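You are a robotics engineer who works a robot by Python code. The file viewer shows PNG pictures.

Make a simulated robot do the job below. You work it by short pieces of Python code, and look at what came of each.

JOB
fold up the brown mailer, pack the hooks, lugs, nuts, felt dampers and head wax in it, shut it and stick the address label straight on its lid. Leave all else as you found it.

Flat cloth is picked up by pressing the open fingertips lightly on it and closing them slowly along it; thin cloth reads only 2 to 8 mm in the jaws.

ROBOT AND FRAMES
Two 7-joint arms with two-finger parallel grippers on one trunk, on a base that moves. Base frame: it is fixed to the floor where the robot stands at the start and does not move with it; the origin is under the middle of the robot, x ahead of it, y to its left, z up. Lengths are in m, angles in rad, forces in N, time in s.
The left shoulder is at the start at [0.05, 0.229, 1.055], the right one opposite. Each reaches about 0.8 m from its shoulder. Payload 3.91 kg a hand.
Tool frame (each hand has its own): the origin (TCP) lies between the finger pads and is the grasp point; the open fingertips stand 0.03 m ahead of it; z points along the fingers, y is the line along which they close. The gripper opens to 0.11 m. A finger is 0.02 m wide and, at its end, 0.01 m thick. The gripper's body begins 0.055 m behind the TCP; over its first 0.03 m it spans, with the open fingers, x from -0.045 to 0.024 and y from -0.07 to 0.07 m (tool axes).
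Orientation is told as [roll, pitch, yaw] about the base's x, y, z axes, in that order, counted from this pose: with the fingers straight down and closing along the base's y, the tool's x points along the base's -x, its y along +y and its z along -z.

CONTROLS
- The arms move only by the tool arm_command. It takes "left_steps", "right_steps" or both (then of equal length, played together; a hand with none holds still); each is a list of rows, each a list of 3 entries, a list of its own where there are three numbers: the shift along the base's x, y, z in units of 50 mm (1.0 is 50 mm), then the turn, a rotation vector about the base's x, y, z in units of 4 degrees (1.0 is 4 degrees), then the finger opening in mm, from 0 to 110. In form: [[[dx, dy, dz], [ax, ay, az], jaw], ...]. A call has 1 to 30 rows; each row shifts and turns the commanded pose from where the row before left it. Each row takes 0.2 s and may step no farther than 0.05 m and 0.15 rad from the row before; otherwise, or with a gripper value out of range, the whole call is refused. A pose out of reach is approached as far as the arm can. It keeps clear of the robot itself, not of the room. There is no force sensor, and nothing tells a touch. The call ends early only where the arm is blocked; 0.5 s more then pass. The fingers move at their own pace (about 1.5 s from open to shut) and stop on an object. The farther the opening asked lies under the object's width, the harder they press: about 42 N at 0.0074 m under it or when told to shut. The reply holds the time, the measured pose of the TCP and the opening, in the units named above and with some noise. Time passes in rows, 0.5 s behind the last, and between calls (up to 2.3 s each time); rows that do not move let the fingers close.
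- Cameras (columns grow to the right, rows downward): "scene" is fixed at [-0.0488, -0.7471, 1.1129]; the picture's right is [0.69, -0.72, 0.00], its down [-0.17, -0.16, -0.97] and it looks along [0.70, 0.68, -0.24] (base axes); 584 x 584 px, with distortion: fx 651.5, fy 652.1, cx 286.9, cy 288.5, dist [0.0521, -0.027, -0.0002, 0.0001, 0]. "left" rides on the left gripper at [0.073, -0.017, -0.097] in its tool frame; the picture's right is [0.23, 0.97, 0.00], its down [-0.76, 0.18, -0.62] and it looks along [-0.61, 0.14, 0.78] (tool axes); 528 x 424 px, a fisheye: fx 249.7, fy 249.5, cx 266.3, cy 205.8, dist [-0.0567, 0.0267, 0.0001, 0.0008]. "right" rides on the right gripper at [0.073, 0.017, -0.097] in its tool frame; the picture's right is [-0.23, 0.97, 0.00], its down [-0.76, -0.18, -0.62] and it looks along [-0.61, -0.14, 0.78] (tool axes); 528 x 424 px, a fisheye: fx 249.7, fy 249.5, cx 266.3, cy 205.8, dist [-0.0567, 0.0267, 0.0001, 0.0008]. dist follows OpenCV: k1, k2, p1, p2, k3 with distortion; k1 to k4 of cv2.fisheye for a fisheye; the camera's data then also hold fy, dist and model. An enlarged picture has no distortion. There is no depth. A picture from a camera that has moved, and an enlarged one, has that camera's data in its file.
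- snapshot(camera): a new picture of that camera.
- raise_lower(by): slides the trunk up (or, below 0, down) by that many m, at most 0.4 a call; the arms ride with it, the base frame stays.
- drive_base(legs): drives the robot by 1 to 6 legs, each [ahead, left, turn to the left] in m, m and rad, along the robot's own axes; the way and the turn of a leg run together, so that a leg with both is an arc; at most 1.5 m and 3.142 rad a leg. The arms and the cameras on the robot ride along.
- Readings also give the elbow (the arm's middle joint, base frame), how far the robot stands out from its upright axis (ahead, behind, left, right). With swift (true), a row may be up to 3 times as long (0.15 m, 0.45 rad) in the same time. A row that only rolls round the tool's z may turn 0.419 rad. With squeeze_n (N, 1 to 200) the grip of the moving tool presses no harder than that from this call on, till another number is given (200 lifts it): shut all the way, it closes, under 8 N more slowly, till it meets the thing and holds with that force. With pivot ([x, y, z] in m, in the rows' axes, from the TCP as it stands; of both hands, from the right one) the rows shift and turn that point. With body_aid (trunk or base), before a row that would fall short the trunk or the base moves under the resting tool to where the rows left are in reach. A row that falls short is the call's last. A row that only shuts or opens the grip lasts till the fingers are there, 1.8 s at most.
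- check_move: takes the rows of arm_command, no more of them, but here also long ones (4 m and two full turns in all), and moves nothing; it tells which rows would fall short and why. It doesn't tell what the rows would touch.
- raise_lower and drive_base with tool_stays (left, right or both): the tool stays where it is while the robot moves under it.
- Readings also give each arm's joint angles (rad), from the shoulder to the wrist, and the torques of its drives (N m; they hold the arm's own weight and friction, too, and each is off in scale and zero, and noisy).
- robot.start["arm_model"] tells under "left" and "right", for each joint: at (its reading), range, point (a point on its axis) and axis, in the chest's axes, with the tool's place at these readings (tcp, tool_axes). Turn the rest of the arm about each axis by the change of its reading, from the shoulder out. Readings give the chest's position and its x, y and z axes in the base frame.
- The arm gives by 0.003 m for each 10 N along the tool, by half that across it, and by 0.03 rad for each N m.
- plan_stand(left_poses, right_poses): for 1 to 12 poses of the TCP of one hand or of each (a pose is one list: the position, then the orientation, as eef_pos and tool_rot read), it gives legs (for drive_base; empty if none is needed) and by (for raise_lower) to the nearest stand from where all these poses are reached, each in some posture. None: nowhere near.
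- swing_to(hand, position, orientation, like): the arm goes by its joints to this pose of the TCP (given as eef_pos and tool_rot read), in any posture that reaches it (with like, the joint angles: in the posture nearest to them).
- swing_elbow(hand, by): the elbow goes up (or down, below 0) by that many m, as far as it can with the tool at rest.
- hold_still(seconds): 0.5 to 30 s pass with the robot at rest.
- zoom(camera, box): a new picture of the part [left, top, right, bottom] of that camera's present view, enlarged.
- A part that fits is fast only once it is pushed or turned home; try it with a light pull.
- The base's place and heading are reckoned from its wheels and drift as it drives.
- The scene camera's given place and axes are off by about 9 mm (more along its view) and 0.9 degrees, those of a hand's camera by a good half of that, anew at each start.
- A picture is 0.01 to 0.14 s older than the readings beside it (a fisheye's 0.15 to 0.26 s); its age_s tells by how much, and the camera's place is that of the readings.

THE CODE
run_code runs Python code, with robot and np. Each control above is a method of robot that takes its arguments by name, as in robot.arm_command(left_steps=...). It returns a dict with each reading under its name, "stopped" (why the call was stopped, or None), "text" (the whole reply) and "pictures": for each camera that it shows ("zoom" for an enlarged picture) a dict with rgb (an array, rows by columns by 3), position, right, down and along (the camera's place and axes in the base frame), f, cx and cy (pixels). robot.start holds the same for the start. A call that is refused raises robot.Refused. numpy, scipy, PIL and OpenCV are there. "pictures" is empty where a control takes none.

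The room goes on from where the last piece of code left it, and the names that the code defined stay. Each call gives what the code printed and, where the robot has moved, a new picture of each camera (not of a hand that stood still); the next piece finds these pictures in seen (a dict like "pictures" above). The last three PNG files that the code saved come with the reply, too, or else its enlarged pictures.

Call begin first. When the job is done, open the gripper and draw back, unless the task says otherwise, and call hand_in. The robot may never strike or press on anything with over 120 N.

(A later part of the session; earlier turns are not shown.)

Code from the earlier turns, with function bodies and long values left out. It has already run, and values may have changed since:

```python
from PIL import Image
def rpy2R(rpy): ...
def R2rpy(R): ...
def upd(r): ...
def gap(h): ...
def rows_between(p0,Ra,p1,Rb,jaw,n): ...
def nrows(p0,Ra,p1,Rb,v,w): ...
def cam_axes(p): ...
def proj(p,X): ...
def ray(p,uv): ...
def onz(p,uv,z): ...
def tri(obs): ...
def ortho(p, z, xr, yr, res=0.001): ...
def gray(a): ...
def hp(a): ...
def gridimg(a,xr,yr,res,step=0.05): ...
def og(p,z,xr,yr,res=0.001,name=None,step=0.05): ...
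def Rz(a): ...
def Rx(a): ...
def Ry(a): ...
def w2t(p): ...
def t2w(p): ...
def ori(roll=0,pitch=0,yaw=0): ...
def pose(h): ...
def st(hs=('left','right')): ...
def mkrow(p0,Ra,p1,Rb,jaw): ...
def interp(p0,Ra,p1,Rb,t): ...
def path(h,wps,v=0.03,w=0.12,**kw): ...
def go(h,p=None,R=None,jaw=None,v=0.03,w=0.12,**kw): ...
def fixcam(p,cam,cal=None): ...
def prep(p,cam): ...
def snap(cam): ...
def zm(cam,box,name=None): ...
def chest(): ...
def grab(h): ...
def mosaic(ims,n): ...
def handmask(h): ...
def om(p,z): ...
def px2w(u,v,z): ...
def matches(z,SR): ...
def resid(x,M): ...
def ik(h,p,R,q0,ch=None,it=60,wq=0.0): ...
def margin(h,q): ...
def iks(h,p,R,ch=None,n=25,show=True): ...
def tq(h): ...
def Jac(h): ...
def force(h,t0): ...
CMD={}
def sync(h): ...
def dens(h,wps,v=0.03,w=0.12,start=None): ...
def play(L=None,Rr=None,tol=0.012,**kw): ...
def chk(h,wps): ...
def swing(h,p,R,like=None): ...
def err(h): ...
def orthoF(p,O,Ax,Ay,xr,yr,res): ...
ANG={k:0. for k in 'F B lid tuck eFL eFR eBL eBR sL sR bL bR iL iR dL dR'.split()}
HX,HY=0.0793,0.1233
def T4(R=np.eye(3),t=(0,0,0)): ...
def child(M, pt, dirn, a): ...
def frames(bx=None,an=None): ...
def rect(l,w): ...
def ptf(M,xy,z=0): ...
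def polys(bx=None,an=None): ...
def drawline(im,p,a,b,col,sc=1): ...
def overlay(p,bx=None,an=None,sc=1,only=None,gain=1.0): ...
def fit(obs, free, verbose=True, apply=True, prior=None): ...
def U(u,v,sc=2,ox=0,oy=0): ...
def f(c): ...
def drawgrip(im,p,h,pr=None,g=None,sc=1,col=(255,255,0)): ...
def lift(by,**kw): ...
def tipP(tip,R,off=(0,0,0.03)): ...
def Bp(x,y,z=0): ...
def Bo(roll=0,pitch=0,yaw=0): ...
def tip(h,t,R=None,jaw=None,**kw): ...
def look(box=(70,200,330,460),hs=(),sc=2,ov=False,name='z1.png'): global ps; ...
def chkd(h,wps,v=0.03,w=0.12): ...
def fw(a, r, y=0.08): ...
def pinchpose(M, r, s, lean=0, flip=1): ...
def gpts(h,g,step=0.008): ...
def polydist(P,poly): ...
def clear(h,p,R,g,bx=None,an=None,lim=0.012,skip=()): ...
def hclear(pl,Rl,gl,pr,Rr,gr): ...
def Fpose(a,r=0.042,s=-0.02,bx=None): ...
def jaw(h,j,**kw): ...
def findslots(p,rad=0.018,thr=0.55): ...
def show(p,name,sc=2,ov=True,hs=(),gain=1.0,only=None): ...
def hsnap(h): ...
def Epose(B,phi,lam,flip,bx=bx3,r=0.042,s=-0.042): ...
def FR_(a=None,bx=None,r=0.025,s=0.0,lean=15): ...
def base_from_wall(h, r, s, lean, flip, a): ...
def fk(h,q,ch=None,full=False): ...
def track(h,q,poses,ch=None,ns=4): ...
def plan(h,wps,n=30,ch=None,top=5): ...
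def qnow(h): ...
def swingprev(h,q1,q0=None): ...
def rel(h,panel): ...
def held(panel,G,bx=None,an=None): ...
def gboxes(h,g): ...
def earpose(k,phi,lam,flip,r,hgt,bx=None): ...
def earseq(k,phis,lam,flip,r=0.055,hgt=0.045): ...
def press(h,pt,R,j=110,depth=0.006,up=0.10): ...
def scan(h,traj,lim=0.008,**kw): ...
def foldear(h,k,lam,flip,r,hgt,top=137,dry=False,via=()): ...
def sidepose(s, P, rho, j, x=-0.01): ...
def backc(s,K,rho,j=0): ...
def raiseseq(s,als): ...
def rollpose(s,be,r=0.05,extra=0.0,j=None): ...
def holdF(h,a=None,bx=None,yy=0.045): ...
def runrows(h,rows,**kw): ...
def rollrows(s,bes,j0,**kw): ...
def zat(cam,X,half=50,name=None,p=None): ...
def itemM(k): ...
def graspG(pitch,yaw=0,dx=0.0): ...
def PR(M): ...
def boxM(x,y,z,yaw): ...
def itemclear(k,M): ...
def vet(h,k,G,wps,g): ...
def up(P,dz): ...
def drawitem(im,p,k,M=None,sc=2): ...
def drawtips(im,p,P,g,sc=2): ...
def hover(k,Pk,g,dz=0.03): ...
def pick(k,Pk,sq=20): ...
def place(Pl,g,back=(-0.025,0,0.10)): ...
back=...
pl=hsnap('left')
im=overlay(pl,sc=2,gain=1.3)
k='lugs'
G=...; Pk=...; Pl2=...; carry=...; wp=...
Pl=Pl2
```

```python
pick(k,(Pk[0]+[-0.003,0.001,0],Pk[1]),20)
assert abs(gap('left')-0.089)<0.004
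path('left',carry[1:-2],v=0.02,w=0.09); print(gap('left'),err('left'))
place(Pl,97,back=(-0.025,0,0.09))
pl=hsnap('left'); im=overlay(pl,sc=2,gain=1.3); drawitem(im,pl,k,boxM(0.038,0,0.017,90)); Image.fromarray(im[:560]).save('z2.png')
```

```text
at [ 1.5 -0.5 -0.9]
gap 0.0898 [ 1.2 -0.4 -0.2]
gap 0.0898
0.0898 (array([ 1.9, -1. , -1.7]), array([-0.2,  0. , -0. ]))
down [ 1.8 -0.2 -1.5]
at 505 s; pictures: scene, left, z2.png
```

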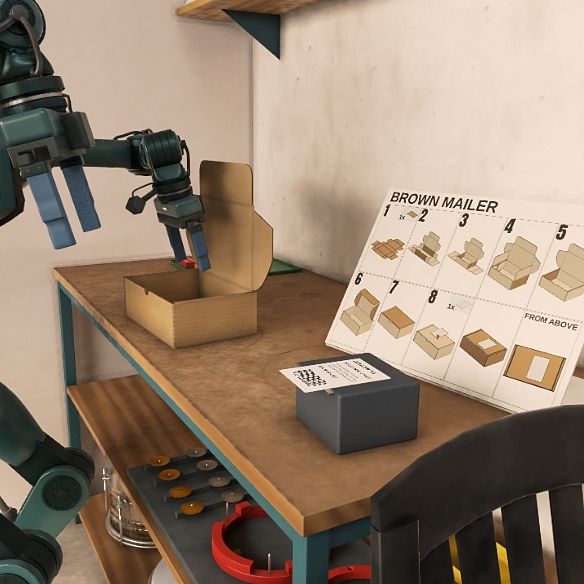

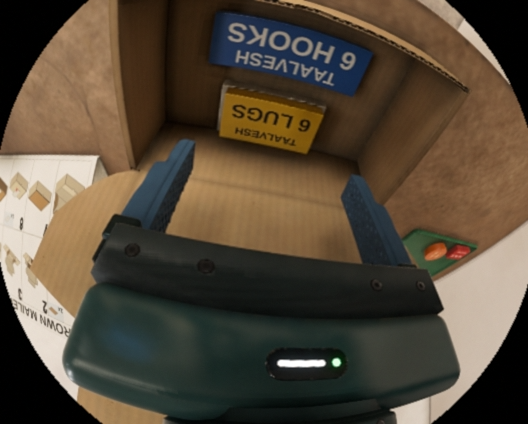

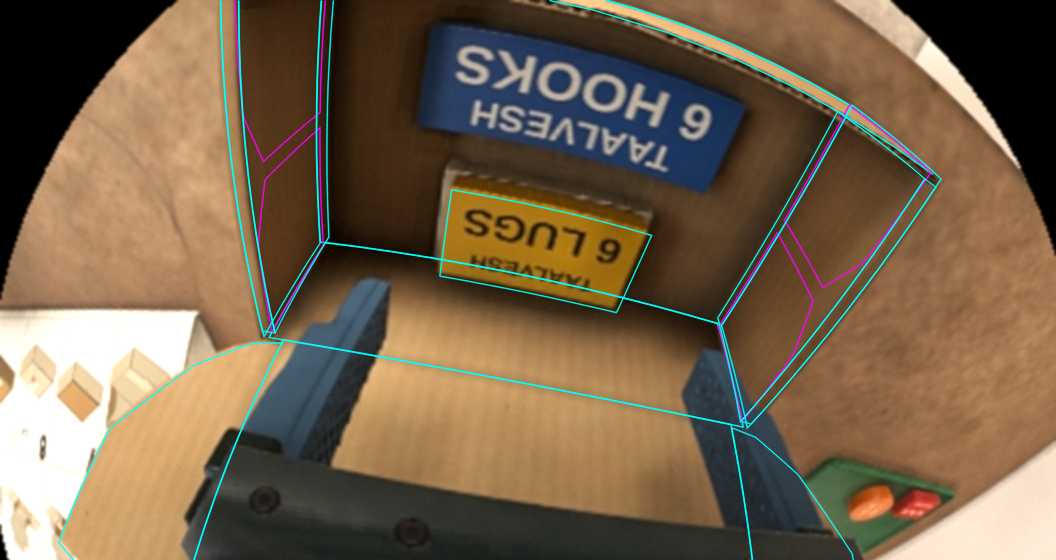

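```python
k='wax'; G=graspG(-10); Pk=PR(itemM(k)@G); Pl=PR(boxM(-0.029,-0.038,0.017,0)@G)
carry=[up(Pk,0.04),(np.array([0.26,0.39,0.89]),ori(0,-5,-5)),(np.array([0.17,0.32,0.90]),ori(0,0,-5)),(np.array([0.126,0.24,0.90]),ori(0,0,-10)),(np.array([0.115,0.13,0.90]),ori(0,-3,0)),up(Pl,0.085),up(Pl,0.06),Pl]
vet('left',k,G,[Pk]+carry,64)
wp=back+[(np.array([0.28,0.41,0.87]),Pk[1]),up(Pk,0.04)]
t=chkd('left',wp+[Pk]+carry); print(t,scan('left',dens('left',wp),lim=0.012))
if t.startswith('every'):
    go('left',None,None,70,squeeze_n=200); path('left',wp); hover(k,Pk,70)
```

```text
gripper {} item (21, 'F')
every row is in reach {}
(array([ 1.3, -2.4,  0.5]), array([-0.1,  0. , -0. ]))
at 512 s; pictures: scene, left, z1.png
```

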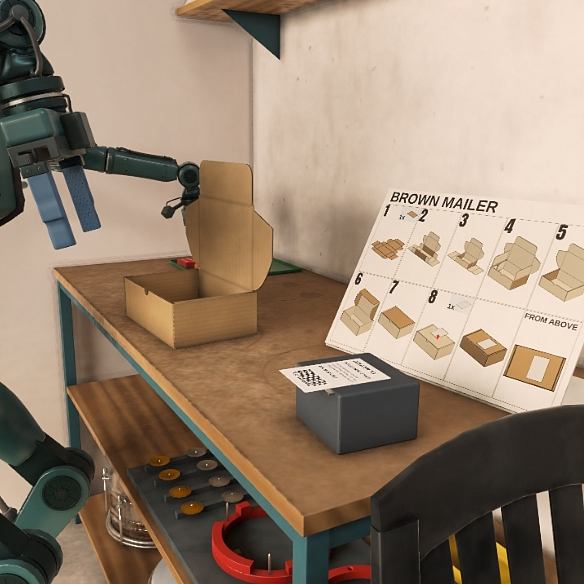

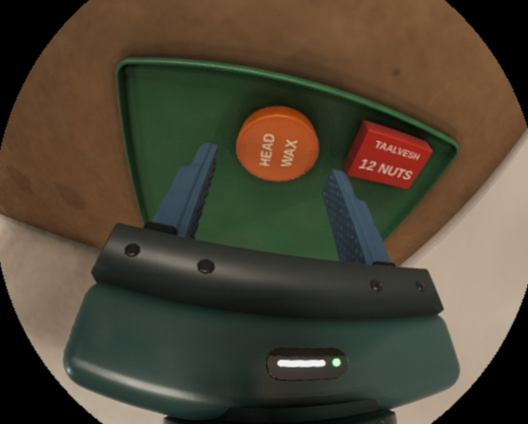

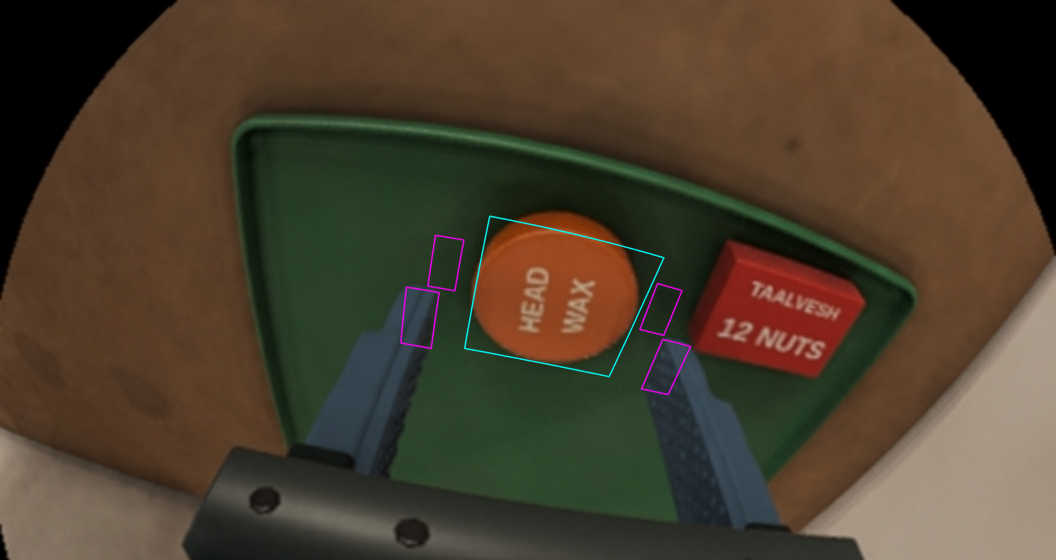

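```python
pick(k,(Pk[0]+[-0.0005,0.0005,0],Pk[1]),20)
assert abs(gap('left')-0.054)<0.004
path('left',carry[1:-2],v=0.02,w=0.09); print(gap('left'),err('left'))
place(Pl,63,back=(0,0,0.09))
pl=hsnap('left'); im=overlay(pl,sc=2,gain=1.3); Image.fromarray(im[:560]).save('z2.png')
k='nuts'; G=graspG(-10); Pk=PR(itemM(k)@G); Pl=PR(boxM(-0.031,0.038,0.017,0)@G)
carry=[up(Pk,0.04),(np.array([0.26,0.43,0.89]),ori(0,-5,-5)),(np.array([0.17,0.32,0.90]),ori(0,0,-5)),(np.array([0.126,0.24,0.90]),ori(0,0,-10)),(np.array([0.115,0.13,0.90]),ori(0,-3,0)),up(Pl,0.085),up(Pl,0.06),Pl]
vet('left',k,G,[Pk]+carry,65)
wp=back+[(np.array([0.28,0.47,0.87]),Pk[1]),up(Pk,0.04)]
t=chkd('left',wp+[Pk]+carry); print(t,scan('left',dens('left',wp),lim=0.012))
if t.startswith('every'):
    go('left',None,None,72,squeeze_n=200); path('left',wp); hover(k,Pk,72)
```

```text
at [ 1.3 -1.4 -1.6]
gap 0.0537 [ 1.1 -1.2 -1.7]
gap 0.0537
0.0537 (array([ 2.3, -0.8, -3.2]), array([-0.3, -0.1,  0.1]))
down [ 1.7 -1.9 -0.3]
gripper {} item (27, 'F')
every row is in reach {}
(array([ 3.3, -2.3,  0. ]), array([ 0. , -0.1,  0.1]))
at 537 s; pictures: scene, left, z2.png, z1.png
```

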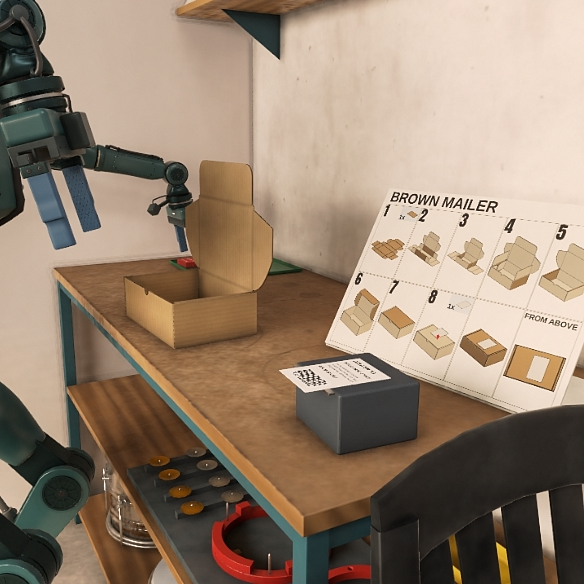

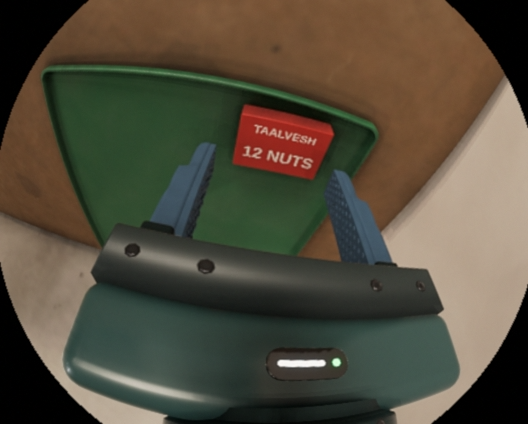

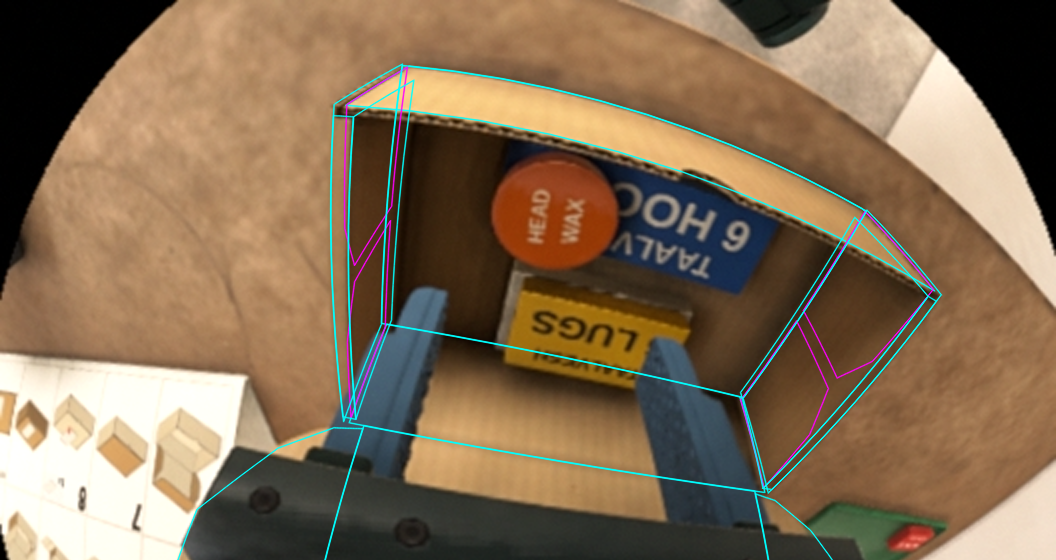

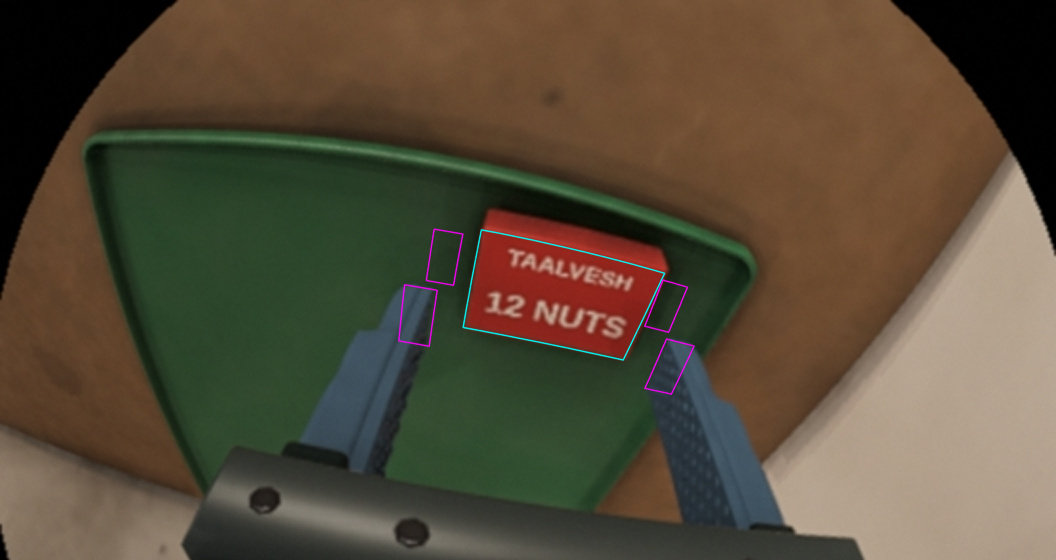

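```python
pick(k,(Pk[0]+[-0.002,0.0015,0],Pk[1]),20)
assert abs(gap('left')-0.059)<0.004
path('left',carry[1:-2],v=0.02,w=0.09); print(gap('left'),err('left'))
place(Pl,66,back=(0,0,0.09))
go('left',[0.105,0.03,0.93],ori(0,-5,-5),110,squeeze_n=200)
pl=hsnap('left'); show(pl,'z2.png',ov=False,gain=1.3)
```

```text
at [ 2.9 -1.6 -0.6]
gap 0.059 [ 2.7 -1.5 -0.8]
gap 0.059
0.059 (array([ 3.4, -2.2, -0.8]), array([-0.1, -0.1,  0.1]))
down [ 3.2 -1.8 -1.9]
at 557 s; pictures: scene, left, z2.png
```

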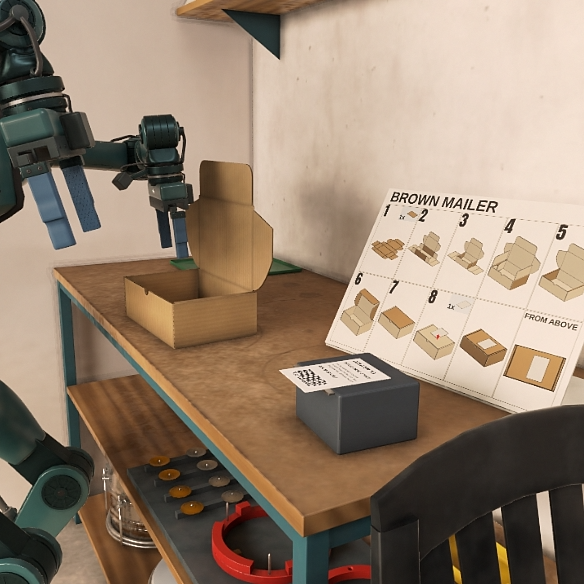

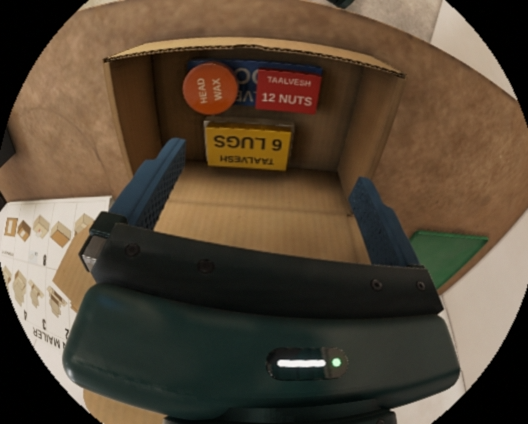

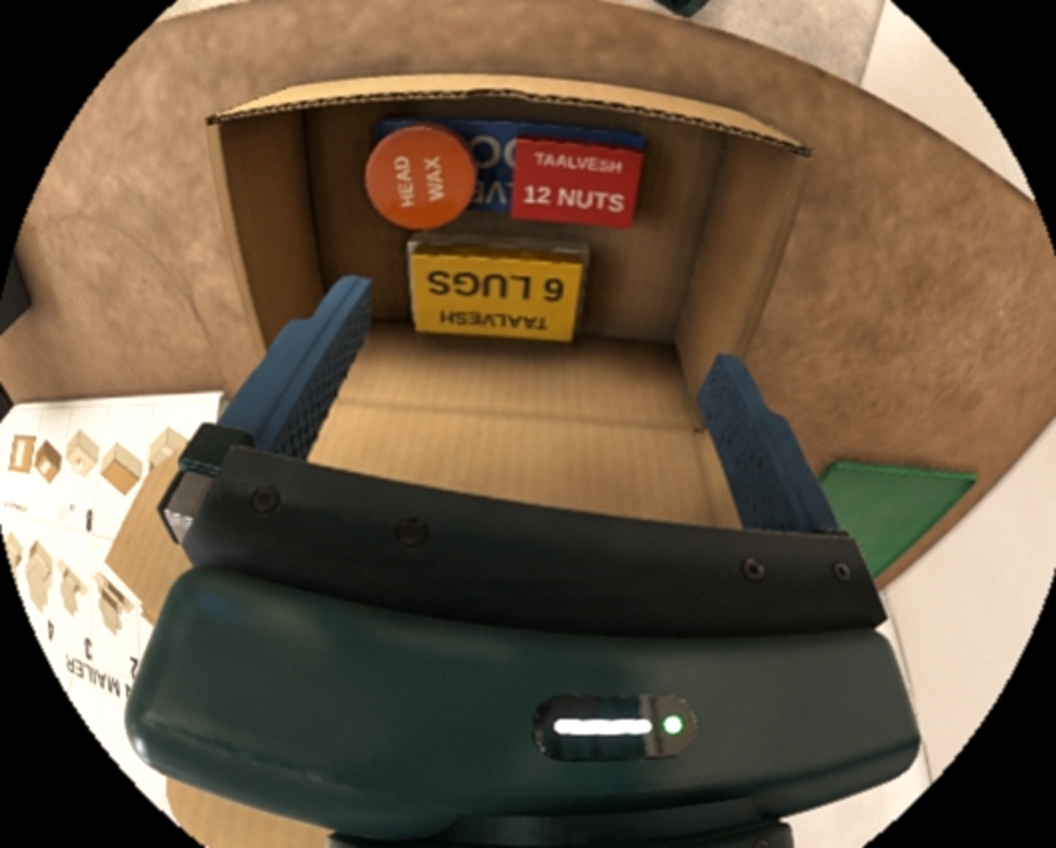

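```python
go('left',[0.085,0.06,0.95],ori(0,0,-15))
lift(0.10,tool_stays='left')
r=upd(robot.drive_base(legs=[[0,0,0.43],[-0.035,-0.06,0]],tool_stays='left')); sync('left');sync('right'); st(); print(r['robot x, y, heading'])
go('left',[0.05,0.17,1.0],ori(0,-5,-25)); go('right',[0.05,-0.20,1.0],ori(0,-5,30))
pl=hsnap('left'); pr=snap('right')
mosaic([overlay(pl,sc=2,gain=1.3)[0:560,0:800],overlay(pr,sc=2,gain=1.3)[0:560,256:1056]],2).save('z1.png')
```

```text
left [0.0889 0.057  0.9489] [ -0.   -0.1 -14.8] gap 0.1095 q [ 1.34  0.41 -1.48  1.76  1.36 -1.61  1.07] el [-0.01  0.34  1.13]
right [ 6.0000e-04 -3.6910e-01  1.1367e+00] [ -0.1 -15.1   0.1] gap 0.1097 q [ 2.85  1.62 -2.34  2.24  1.69 -1.79  0.66] el [-0.27 -0.53  1.19]
t 566.0 stopped None chest [-0.3364  0.0057  1.1962]
[0.2291, 0.3541, -0.275]
at 570 s; pictures: scene, right, left, z1.png
```

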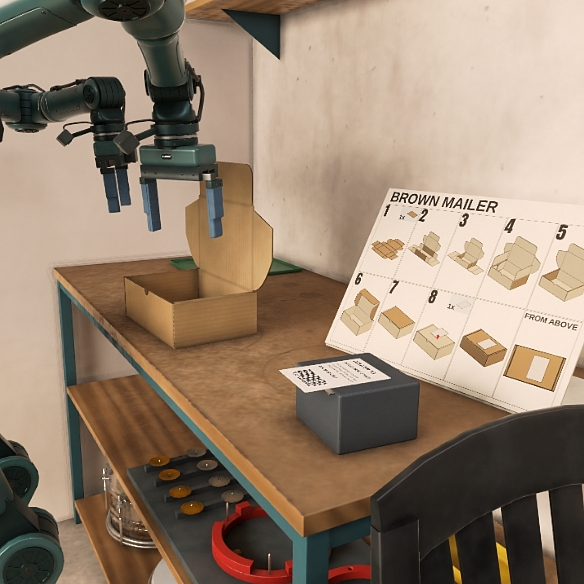

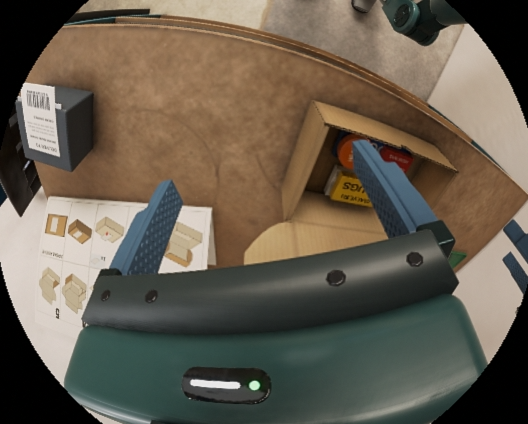

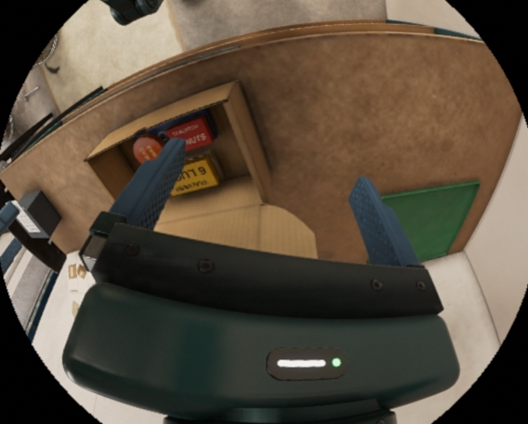

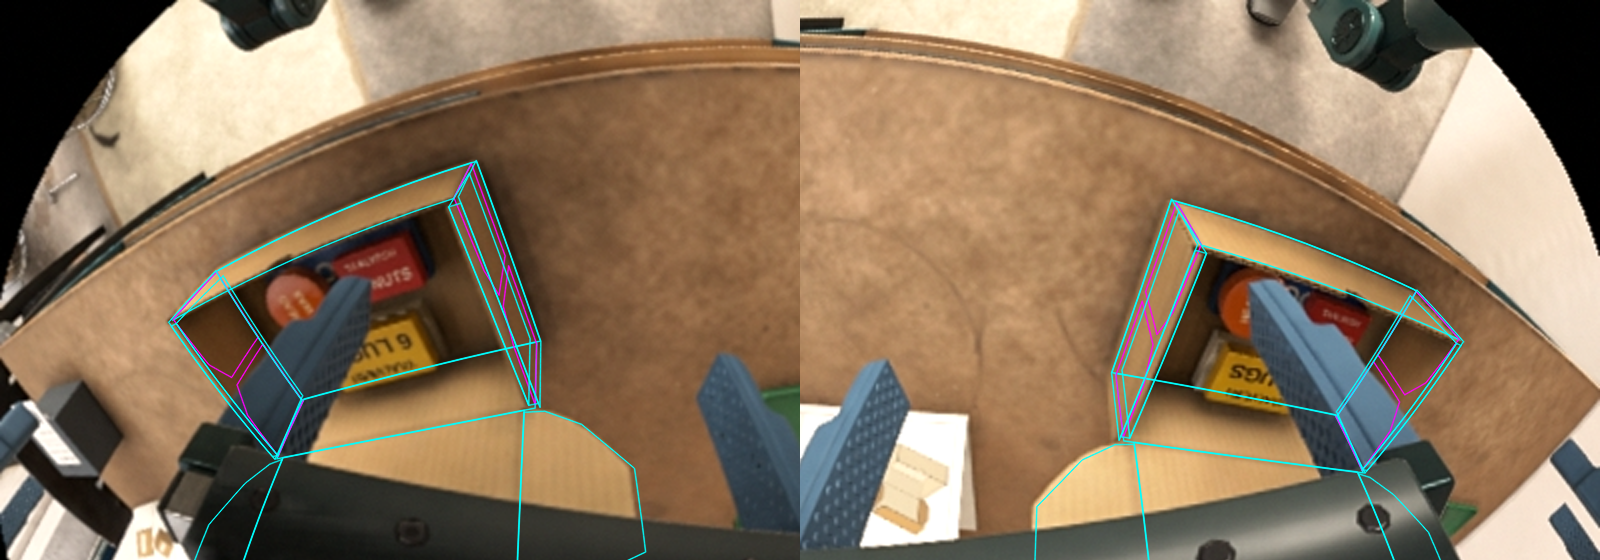

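```python
def tuckpose(phi,lean=25,flip=1,r=0.042,s=0.02,an=None): return pinchpose(frames(None,{**(an or {}),'tuck':phi})['tuck'],r,s,lean,flip)
Hp=sidepose(-1,(HY-0.0085,0.03),0,10,x=-0.025)
for flip in (1,-1):
  for lean in (20,35):
    E=tuckpose(0,lean,flip); pre=(E[0]-E[1][:,2]*0.055,E[1],30); sq=[tuckpose(p_,lean,flip) for p_ in (20,40,60,80,100,110)]
    via=[(np.array([0.09,0.15,1.13]),E[1])]
    print(flip,lean,np.round(E[1][:,0],2),np.round(E[1][:,2],2),chkd('left',via+[pre,E]+sq)[:150],clear('left',*sq[-1],3,None,{'tuck':110},skip=('tuck',),lim=0.02),hclear(*sq[-1],3,*Hp))
go('right',[0.06,-0.24,0.95],ori(0,0,0),40)
look((110,140,330,360),ov=True)
```

```text
1 20 [ 0.06 -0.94  0.34] [ 0.02 -0.34 -0.94] left hand would fall short: row 27 (row 27: joint 7 at its end (1 is at the shoulder); short by 0.008 m and 0.105 rad; another posture of the arm reac {} (47, 'cam', 'hous')
1 35 [ 0.06 -0.82  0.57] [ 0.04 -0.57 -0.82] every row is in reach {} (75, 'tip+', 'hous')
-1 20 [-0.06  0.94 -0.34] [ 0.02 -0.34 -0.94] every row is in reach {} (56, 'back', 'hous')
-1 35 [-0.06  0.82 -0.57] [ 0.04 -0.57 -0.82] every row is in reach {} (75, 'tip-', 'hous')
at 572 s; pictures: scene, right, z1.png
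```

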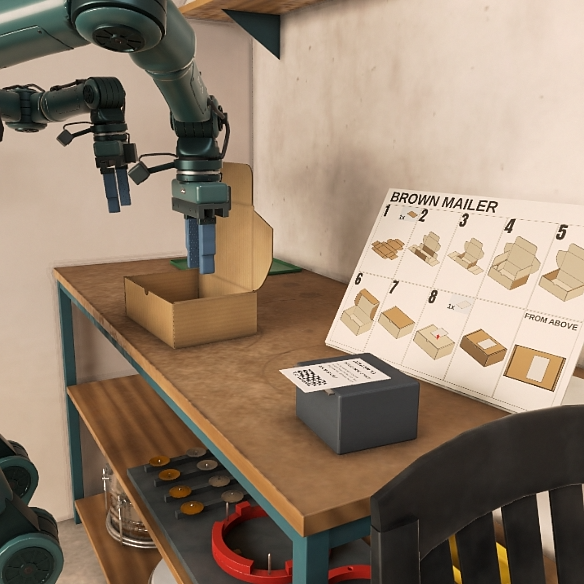

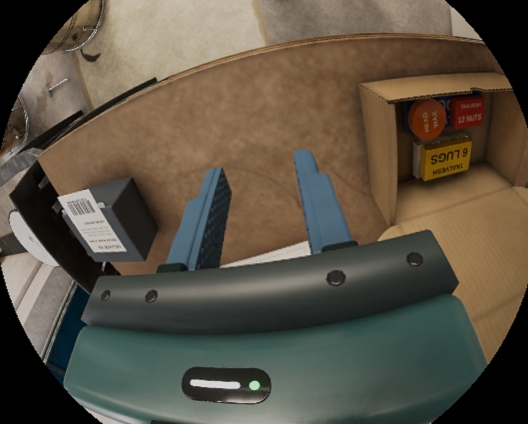

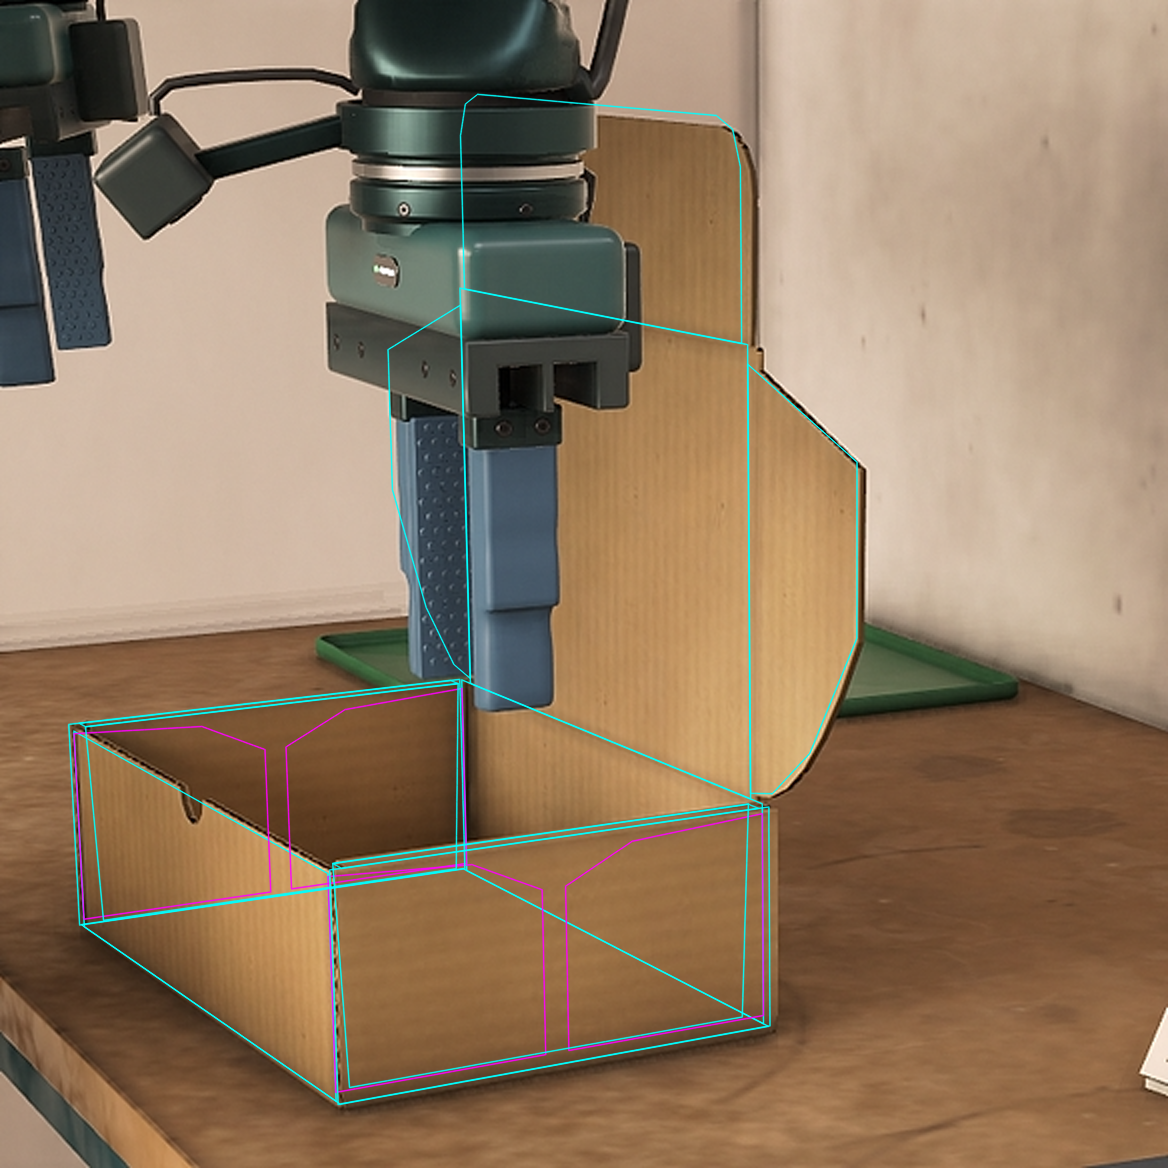

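```python
ANG['lid']=-0.5
Ho=sidepose(-1,(HY-0.0035-0.015,0.03),0,30,x=-0.025)
path('right',[up(Ho,0.075)+(30,)]); path('right',[Ho],v=0.012); go('right',None,None,0,squeeze_n=20); upd(robot.hold_still(seconds=0.8)); print(gap('right'),err('right'))
lean=30; E=tuckpose(0,lean,-1,r=0.038); pre=(E[0]-E[1][:,2]*0.055,E[1],34)
wp=[(np.array([0.09,0.15,1.13]),E[1],34),pre]
print(scan('left',dens('left',wp+[E]),lim=0.016))
path('left',wp); pl=hsnap('left'); show(pl,'z1.png',hs=('left',))
```

```text
0.0089 (array([-0.2, -0.1, -0.5]), array([-0.1, -0. , -0. ]))
{'tuck': (10, 'tip+', 13)}
at 582 s; pictures: scene, right, left, z1.png
```

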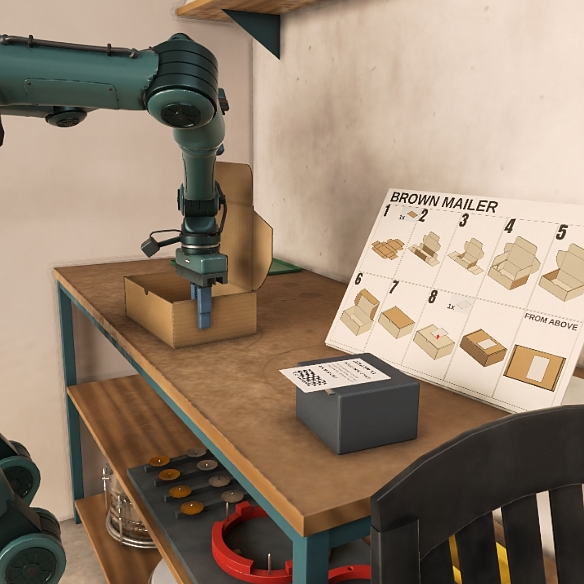

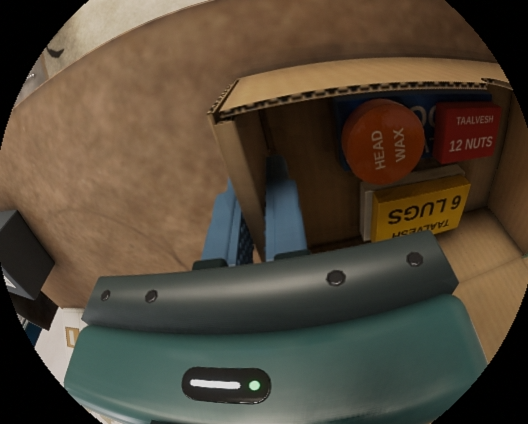

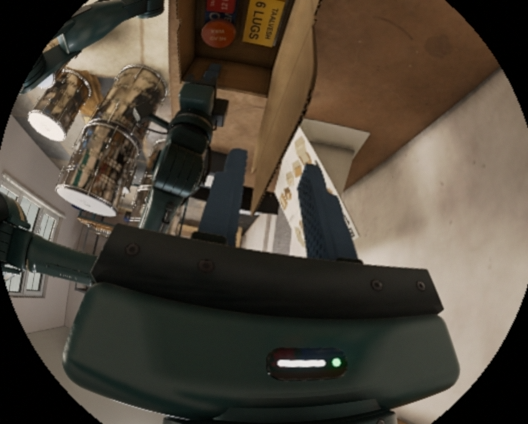

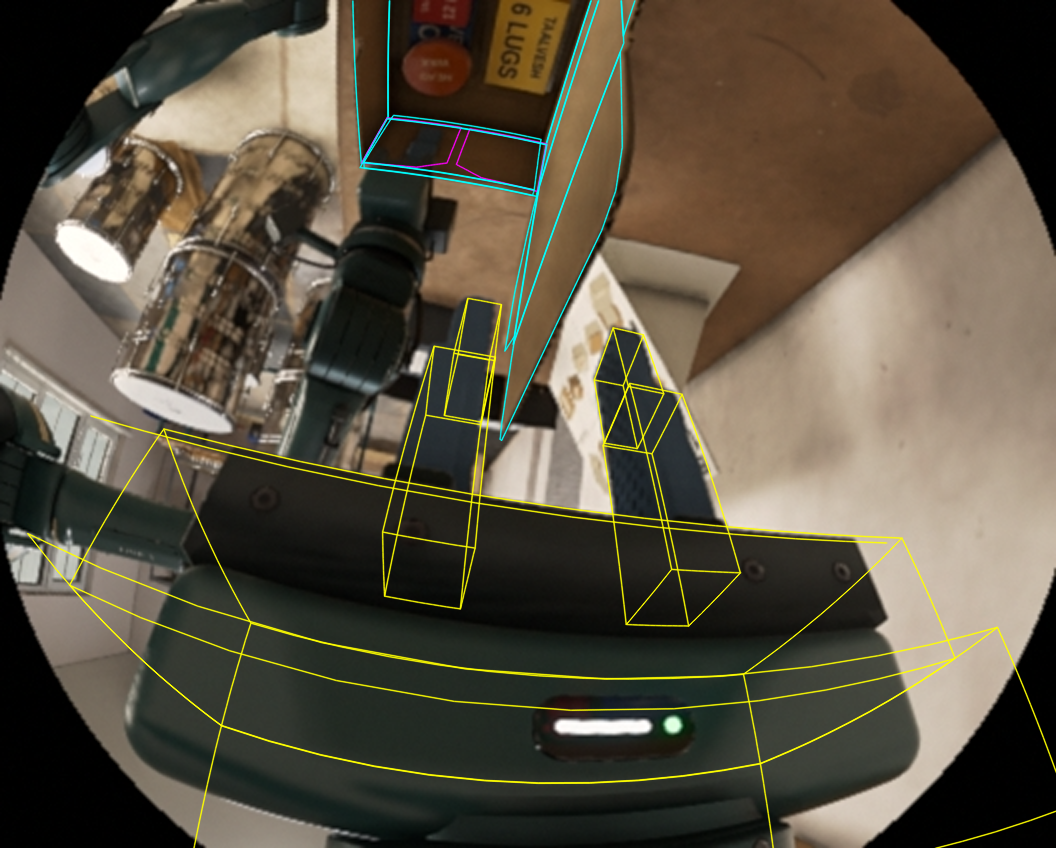

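```python
path('left',[E],v=0.012); jaw('left',0); print(gap('left'),err('left'))
assert gap('left')>0.001
sq=[tuckpose(p_,lean,-1,r=0.038) for p_ in list(range(10,101,10))+[108,108]]
path('left',sq,v=0.012,w=0.08); print(err('left'),err('right'))
ANG['tuck']=108; look((110,120,350,360),ov=True,sc=1,name='z1.png')
path('left',[tuckpose(p_,lean,-1,r=0.038) for p_ in (95,80,67)],v=0.012,w=0.08); jaw('left',36); ANG['tuck']=67
p0,R_=CMD['left']; go('left',p0-R_[:,2]*0.06,R_,v=0.02)
go('right',None,None,30,squeeze_n=200); go('right',CMD['right'][0]+[0,0,0.075],v=0.015); go('right',[0.02,-0.27,0.95],ori(0,-10,20))
look((110,120,350,360),ov=True,name='z2.png')
```

```text
0.0023 (array([-2. ,  0.9, -1.5]), array([0. , 0.1, 0. ]))
(array([-0.5,  1.3,  1.4]), array([ 0. ,  0.6, -0.5])) (array([0.2, 1.2, 1. ]), array([ 0.1, -0.2, -0.2]))
at 601 s; pictures: scene, right, left, z1.png, z2.png
```

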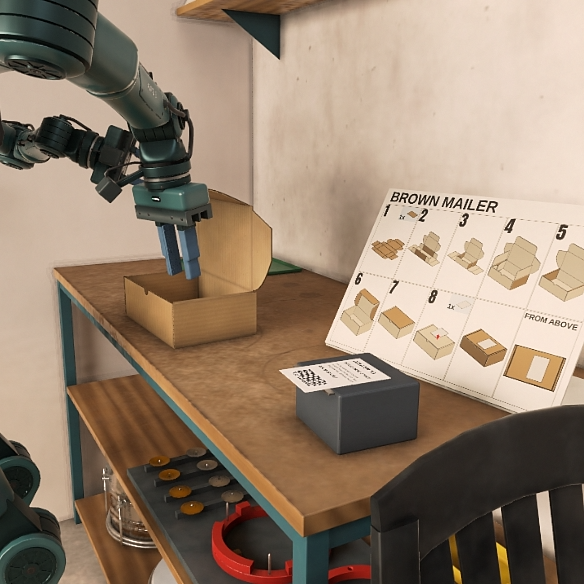

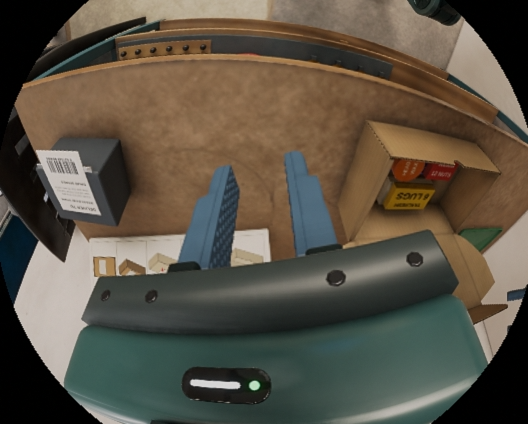

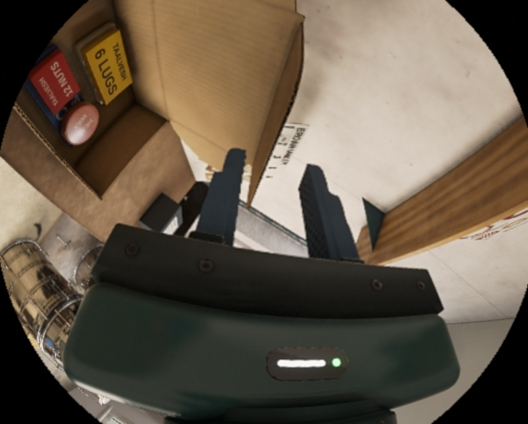

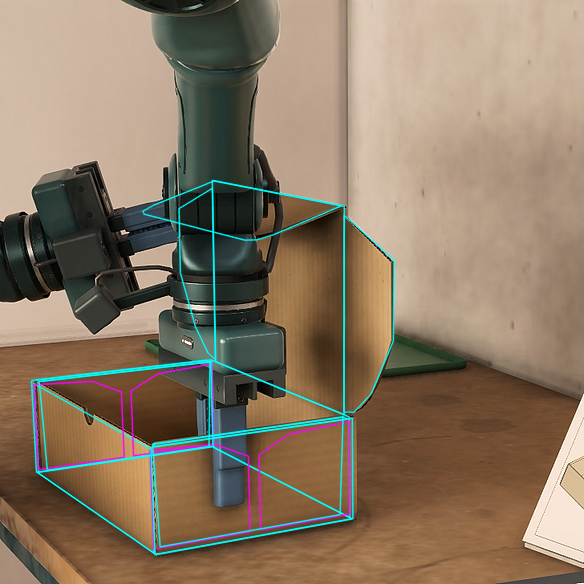

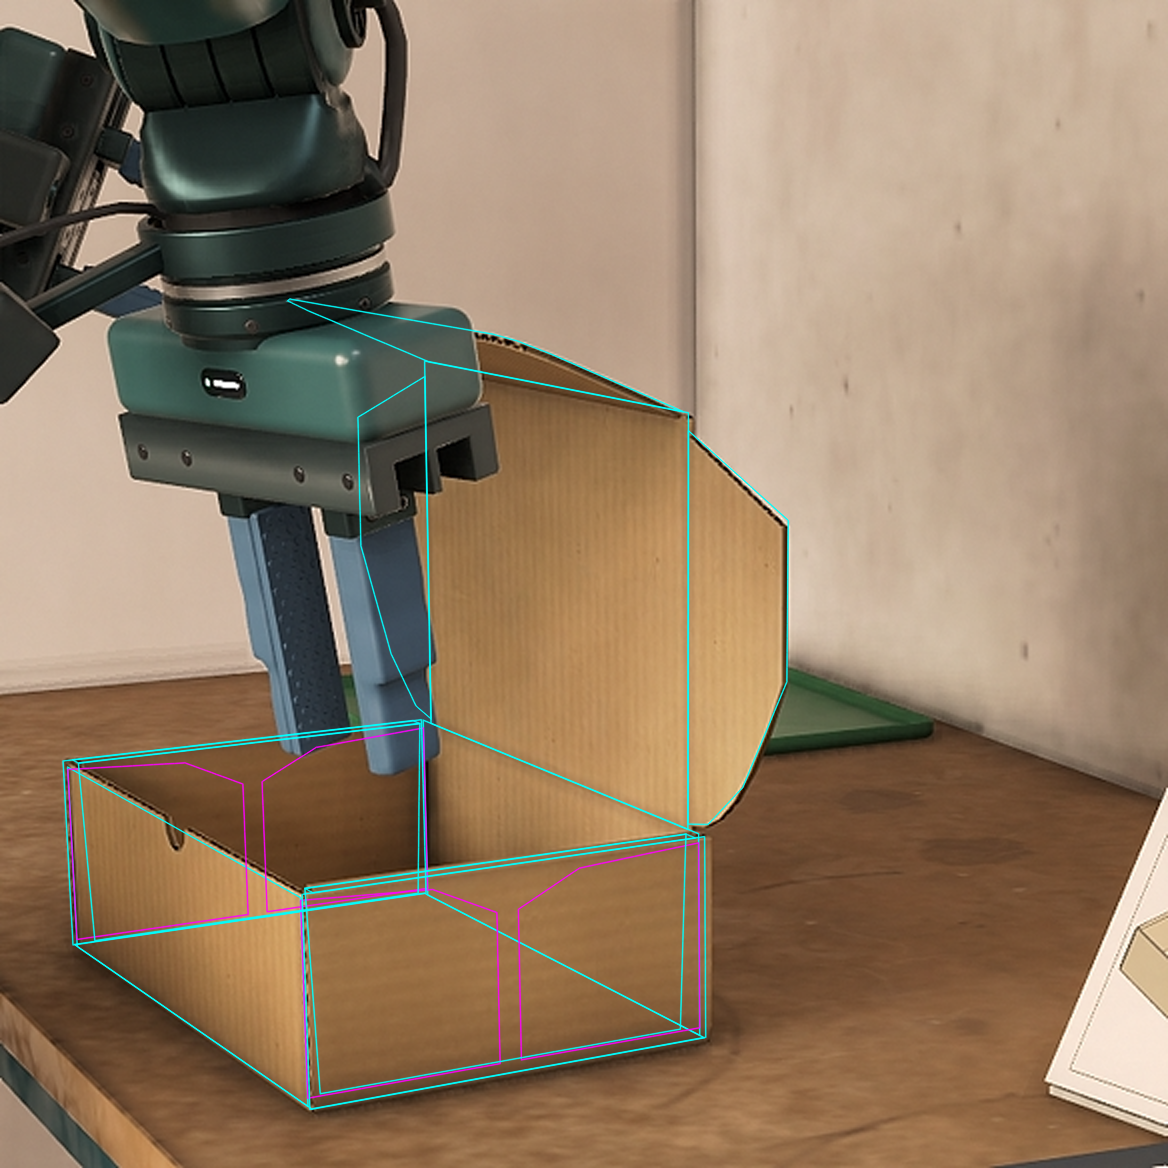

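```python
def dustpose(n,phi,lid,lam,up_,w=0.042,r=0.10):
    k='d'+n; sg=-1 if n=='L' else 1
    return pinchpose(frames(None,{k:phi,'lid':lid})[k],w,sg*r,sg*lam,up_*(1 if n=='L' else -1))
states=[(p_,-0.5) for p_ in (0,20,40,60,80,93)]+[(93,l_) for l_ in (15,30,45,55)]
for lam in (30,40,50):
  for up_ in (1,-1):
    w={}
    for p_,l_ in states:
        for kk,v in clear('left',*dustpose('L',p_,l_,lam,up_),3,None,{'dL':p_,'dR':p_,'lid':l_},lim=0.015,skip=('dL',)).items():
            if kk not in w or v[0]<w[kk][0]: w[kk]=(*v,p_,l_)
    print(lam,up_,np.round(dustpose('L',93,0,lam,up_)[1][:,0],1),w,hclear(*dustpose('L',93,30,lam,up_),3,*dustpose('R',93,30,lam,up_),3))
st()
```

```text
30 1 [0.5 0.1 0.9] {'F': (-1, 'fin+', 93, 55), 'eFL': (-1, 'fin-', 93, 55), 'sL': (-1, 'fin-', 93, 55), 'bL': (-1, 'fin-', 93, 55), 'iL': (0, 'fin-', 93, 55), 'table': (8, 'back', 93, 55)} (65, 'hous', 'hous')
30 -1 [-0.5 -0.1 -0.9] {'table': (-52, 'cam', 93, 55), 'F': (-1, 'fin-', 93, 55), 'sL': (-1, 'fin+', 93, 55), 'bL': (-1, 'fin+', 93, 55), 'iL': (0, 'fin+', 93, 55), 'eFL': (-1, 'fin+', 93, 55)} (65, 'hous', 'hous')
40 1 [0.6 0.1 0.8] {'F': (0, 'fin+', 93, 55), 'eFL': (0, 'fin-', 93, 55), 'sL': (-1, 'fin-', 93, 55), 'bL': (-1, 'fin-', 93, 55), 'iL': (1, 'fin-', 93, 55)} (66, 'hous', 'hous')
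40 -1 [-0.6 -0.1 -0.8] {'tuck': (8, 'back', 93, -0.5), 'table': (-26, 'cam', 93, 55), 'F': (0, 'fin-', 93, 55), 'eFL': (0, 'fin+', 93, 55), 'sL': (-1, 'fin+', 93, 55), 'bL': (-1, 'fin+', 93, 55), 'iL': (1, 'fin+', 93, 55)} (66, 'hous', 'hous')
50 1 [0.8 0.1 0.6] {'tuck': (6, 'body', 93, -0.5), 'F': (8, 'fin-', 93, 55), 'eFL': (9, 'fin-', 93, 55), 'sL': (6, 'fin-', 93, 55), 'bL': (6, 'fin-', 93, 55), 'iL': (7, 'fin-', 93, 55)} (67, 'hous', 'hous')
50 -1 [-0.8 -0.1 -0.6] {'tuck': (1, 'back', 93, -0.5), 'F': (8, 'fin+', 93, 55), 'eFL': (9, 'fin+', 93, 55), 'sL': (6, 'fin+', 93, 55), 'bL': (6, 'fin+', 93, 55), 'iL': (7, 'fin+', 93, 55)} (67, 'hous', 'hous')
left [0.0917 0.0729 1.0421] [  69.8  -11.7 -114.2] gap 0.0359 q [ 1.05  0.84 -1.4   2.43  0.05 -1.11 -0.1 ] el [-0.1   0.46  1.08]
right [ 0.0197 -0.269   0.9505] [  0.1 -10.4  19.9] gap 0.0298 q [ 1.92  1.3  -2.16  2.31  1.35 -1.18  0.7 ] el [-0.19 -0.52  1.21]
t 600.7 stopped None chest [-0.3359  0.0069  1.1895]
at 601 s; pictures: none, as the robot has not moved
```

```python
lam=43
def dp(n,phi,lid): return dustpose(n,phi,lid,lam,1,0.042,0.102)
phis=list(range(10,91,10))+[93]; lids=[5,10,15,20,25,30,35,40,44,47]
APP={}
for h,n,s_ in (('left','L',1),('right','R',-1)):
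    E=dp(n,0,-0.5); pre=(E[0]-E[1][:,2]*0.055,E[1],30)
    via=[(np.array([0.06,s_*0.24,0.98]),ori(0,0,-s_*90),30),(np.array([0.10,s_*0.24,1.0]),dp(n,60,0)[1]),(np.array([0.15,s_*0.25,1.01]),dp(n,30,0)[1]),pre]
    APP[h]=(via,E)
    print(h,scan(h,dens(h,via+[E]),lim=0.013))
    print(chkd(h,via+[E]+[dp(n,p_,-0.5) for p_ in (30,60,93)]+[dp(n,93,l_) for l_ in (15,30,47)]))
    print(clear(h,*dp(n,93,47),3,None,{'dL':93,'dR':93,'lid':47},lim=0.02,skip=('d'+n,)),clear(h,*dp(n,93,0),3,None,{'dL':93,'dR':93,'lid':0},lim=0.02,skip=('d'+n,)))
```

```text
left {'tuck': (5, 'tip+', 1)}
left hand would fall short: row 13, 14, 15, 16, 17, 18 (row 13: joint 7 at its end (1 is at the shoulder); short by 0.026 m and 0.279 rad; another posture of the arm reaches the last pose; with body_aid the robot looks for a place from which the rows are in reach)
{'tuck': (16, 'body')} {'tuck': (16, 'body')}
right {}
right hand would fall short: row 12, 13, 14, 15, 16, 17, 18, 19 (row 12: joint 3, 7 at its end (1 is at the shoulder); short by 0.012 m and 0.122 rad; another posture of the arm reaches the last pose; with body_aid the robot looks for a place from which the rows are in reach)
{'tuck': (16, 'body')} {'tuck': (16, 'body')}
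at 601 s; pictures: scene
```

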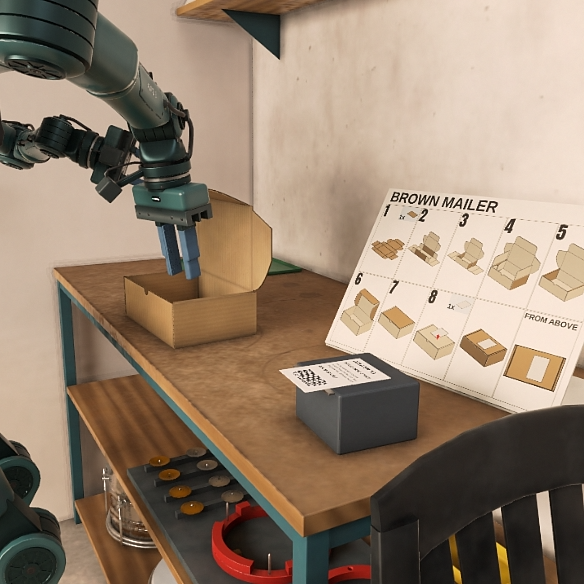

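```python
c0,Cx=chest()
E=dp('L',0,-0.5); pre=(E[0]-E[1][:,2]*0.055,E[1],30)
full=[pre,E]+[dp('L',p_,-0.5) for p_ in (20,40,60,80,93)]+[dp('L',93,l_) for l_ in (15,30,47)]
for dz in (0,0.07):
    print(dz); res=plan('left',full,n=40,ch=(c0+[0,0,dz],Cx),top=5)
    if dz==0: res0=res
    tr=track('left',res[0][1],dens('left',full[1:],0.03,0.15,start=(pre[0],pre[1],0)),(c0+[0,0,dz],Cx))
    for q,e,s_ in tr[::3]: print('    ',np.round(q,2))
```

```text
0
-2.44 [ 0.94  0.8  -0.74  1.41  1.82 -1.45  2.04] -> [-0.53 -0.35 -0.23  1.88  0.28  0.3   2.49] step 0.51 el [-0.1   0.45  1.07]
-2.44 [ 0.83  0.69 -0.51  1.41  1.66 -1.58  2.07] -> [-0.53 -0.35 -0.23  1.88  0.28  0.3   2.49] step 0.51 el [-0.1   0.43  1.04]
-2.44 [ 0.76  0.53 -0.26  1.41  1.46 -1.76  2.06] -> [-0.53 -0.35 -0.23  1.88  0.28  0.3   2.49] step 0.51 el [-0.09  0.39  1.01]
-2.44 [ 0.77  0.58 -0.33  1.41  1.52 -1.7   2.07] -> [-0.53 -0.35 -0.23  1.88  0.28  0.3   2.49] step 0.51 el [-0.09  0.4   1.01]
-2.44 [ 0.75  0.51 -0.22  1.41  1.43 -1.78  2.06] -> [-0.53 -0.35 -0.23  1.88  0.28  0.3   2.49] step 0.51 el [-0.09  0.39  1.  ]
     [ 0.92  0.77 -0.78  1.41  1.8  -1.39  2.05]
     [ 0.82  0.84 -0.82  1.64  1.66 -1.12  2.36]
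     [ 0.67  0.9  -0.75  1.93  1.26 -0.98  2.94]
     [ 0.25  0.13 -0.11  2.13  0.48 -1.57  2.89]
     [ 0.14 -0.29 -0.11  2.2  -0.13 -1.56  2.89]
     [ 0.09 -0.38 -0.17  2.2  -0.38 -1.49  2.98]
     [-0.41 -0.38 -0.22  2.24 -0.29 -0.64  2.98]
     [-0.53 -0.35 -0.23  1.88  0.28  0.3   2.49]
0.07
0.04 [ 1.81  0.73 -2.47  1.33 -0.08  0.87 -1.84] -> [ 0.66  0.41 -1.94  1.61 -0.98 -1.77 -1.03] step 0.45 el [-0.05  0.44  1.3 ]
0.04 [ 1.82  0.72 -2.48  1.33 -0.06  0.86 -1.85] -> [ 0.66  0.41 -1.94  1.61 -0.98 -1.77 -1.03] step 0.44 el [-0.05  0.43  1.3 ]
0.04 [ 1.74  0.79 -2.31  1.33 -0.25  0.88 -1.73] -> [ 0.66  0.41 -1.94  1.61 -0.98 -1.77 -1.03] step 0.58 el [-0.06  0.45  1.28]
0.04 [ 1.56  0.87 -1.98  1.33 -0.55  0.94 -1.56] -> [ 0.66  0.41 -1.94  1.61 -0.98 -1.77 -1.03] step 0.85 el [-0.08  0.46  1.25]
-2.4 [ 0.88  0.8  -0.86  1.33  1.85 -1.31  1.9 ] -> [-0.4  -0.13 -0.34  1.61  0.65  0.57  2.32] step 0.74 el [-0.11  0.45  1.12]
     [ 1.72  0.72 -2.36  1.32 -0.17  0.82 -1.79]
     [ 1.63  0.82 -2.22  1.54 -0.43  0.49 -1.45]
     [ 1.82  0.78 -2.5   1.83 -0.55 -0.02 -1.  ]
     [ 1.74  0.78 -2.38  2.02  0.17 -0.52 -1.49]
     [ 1.47  0.73 -2.06  2.09  0.29 -1.03 -1.46]
     [ 1.34  0.54 -1.9   2.02  0.37 -1.45 -1.27]
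     [ 1.07  0.48 -2.03  2.   -0.3  -1.71 -1.1 ]
     [ 0.66  0.41 -1.94  1.61 -0.98 -1.77 -1.03]
at 601 s; pictures: none, as the robot has not moved
```

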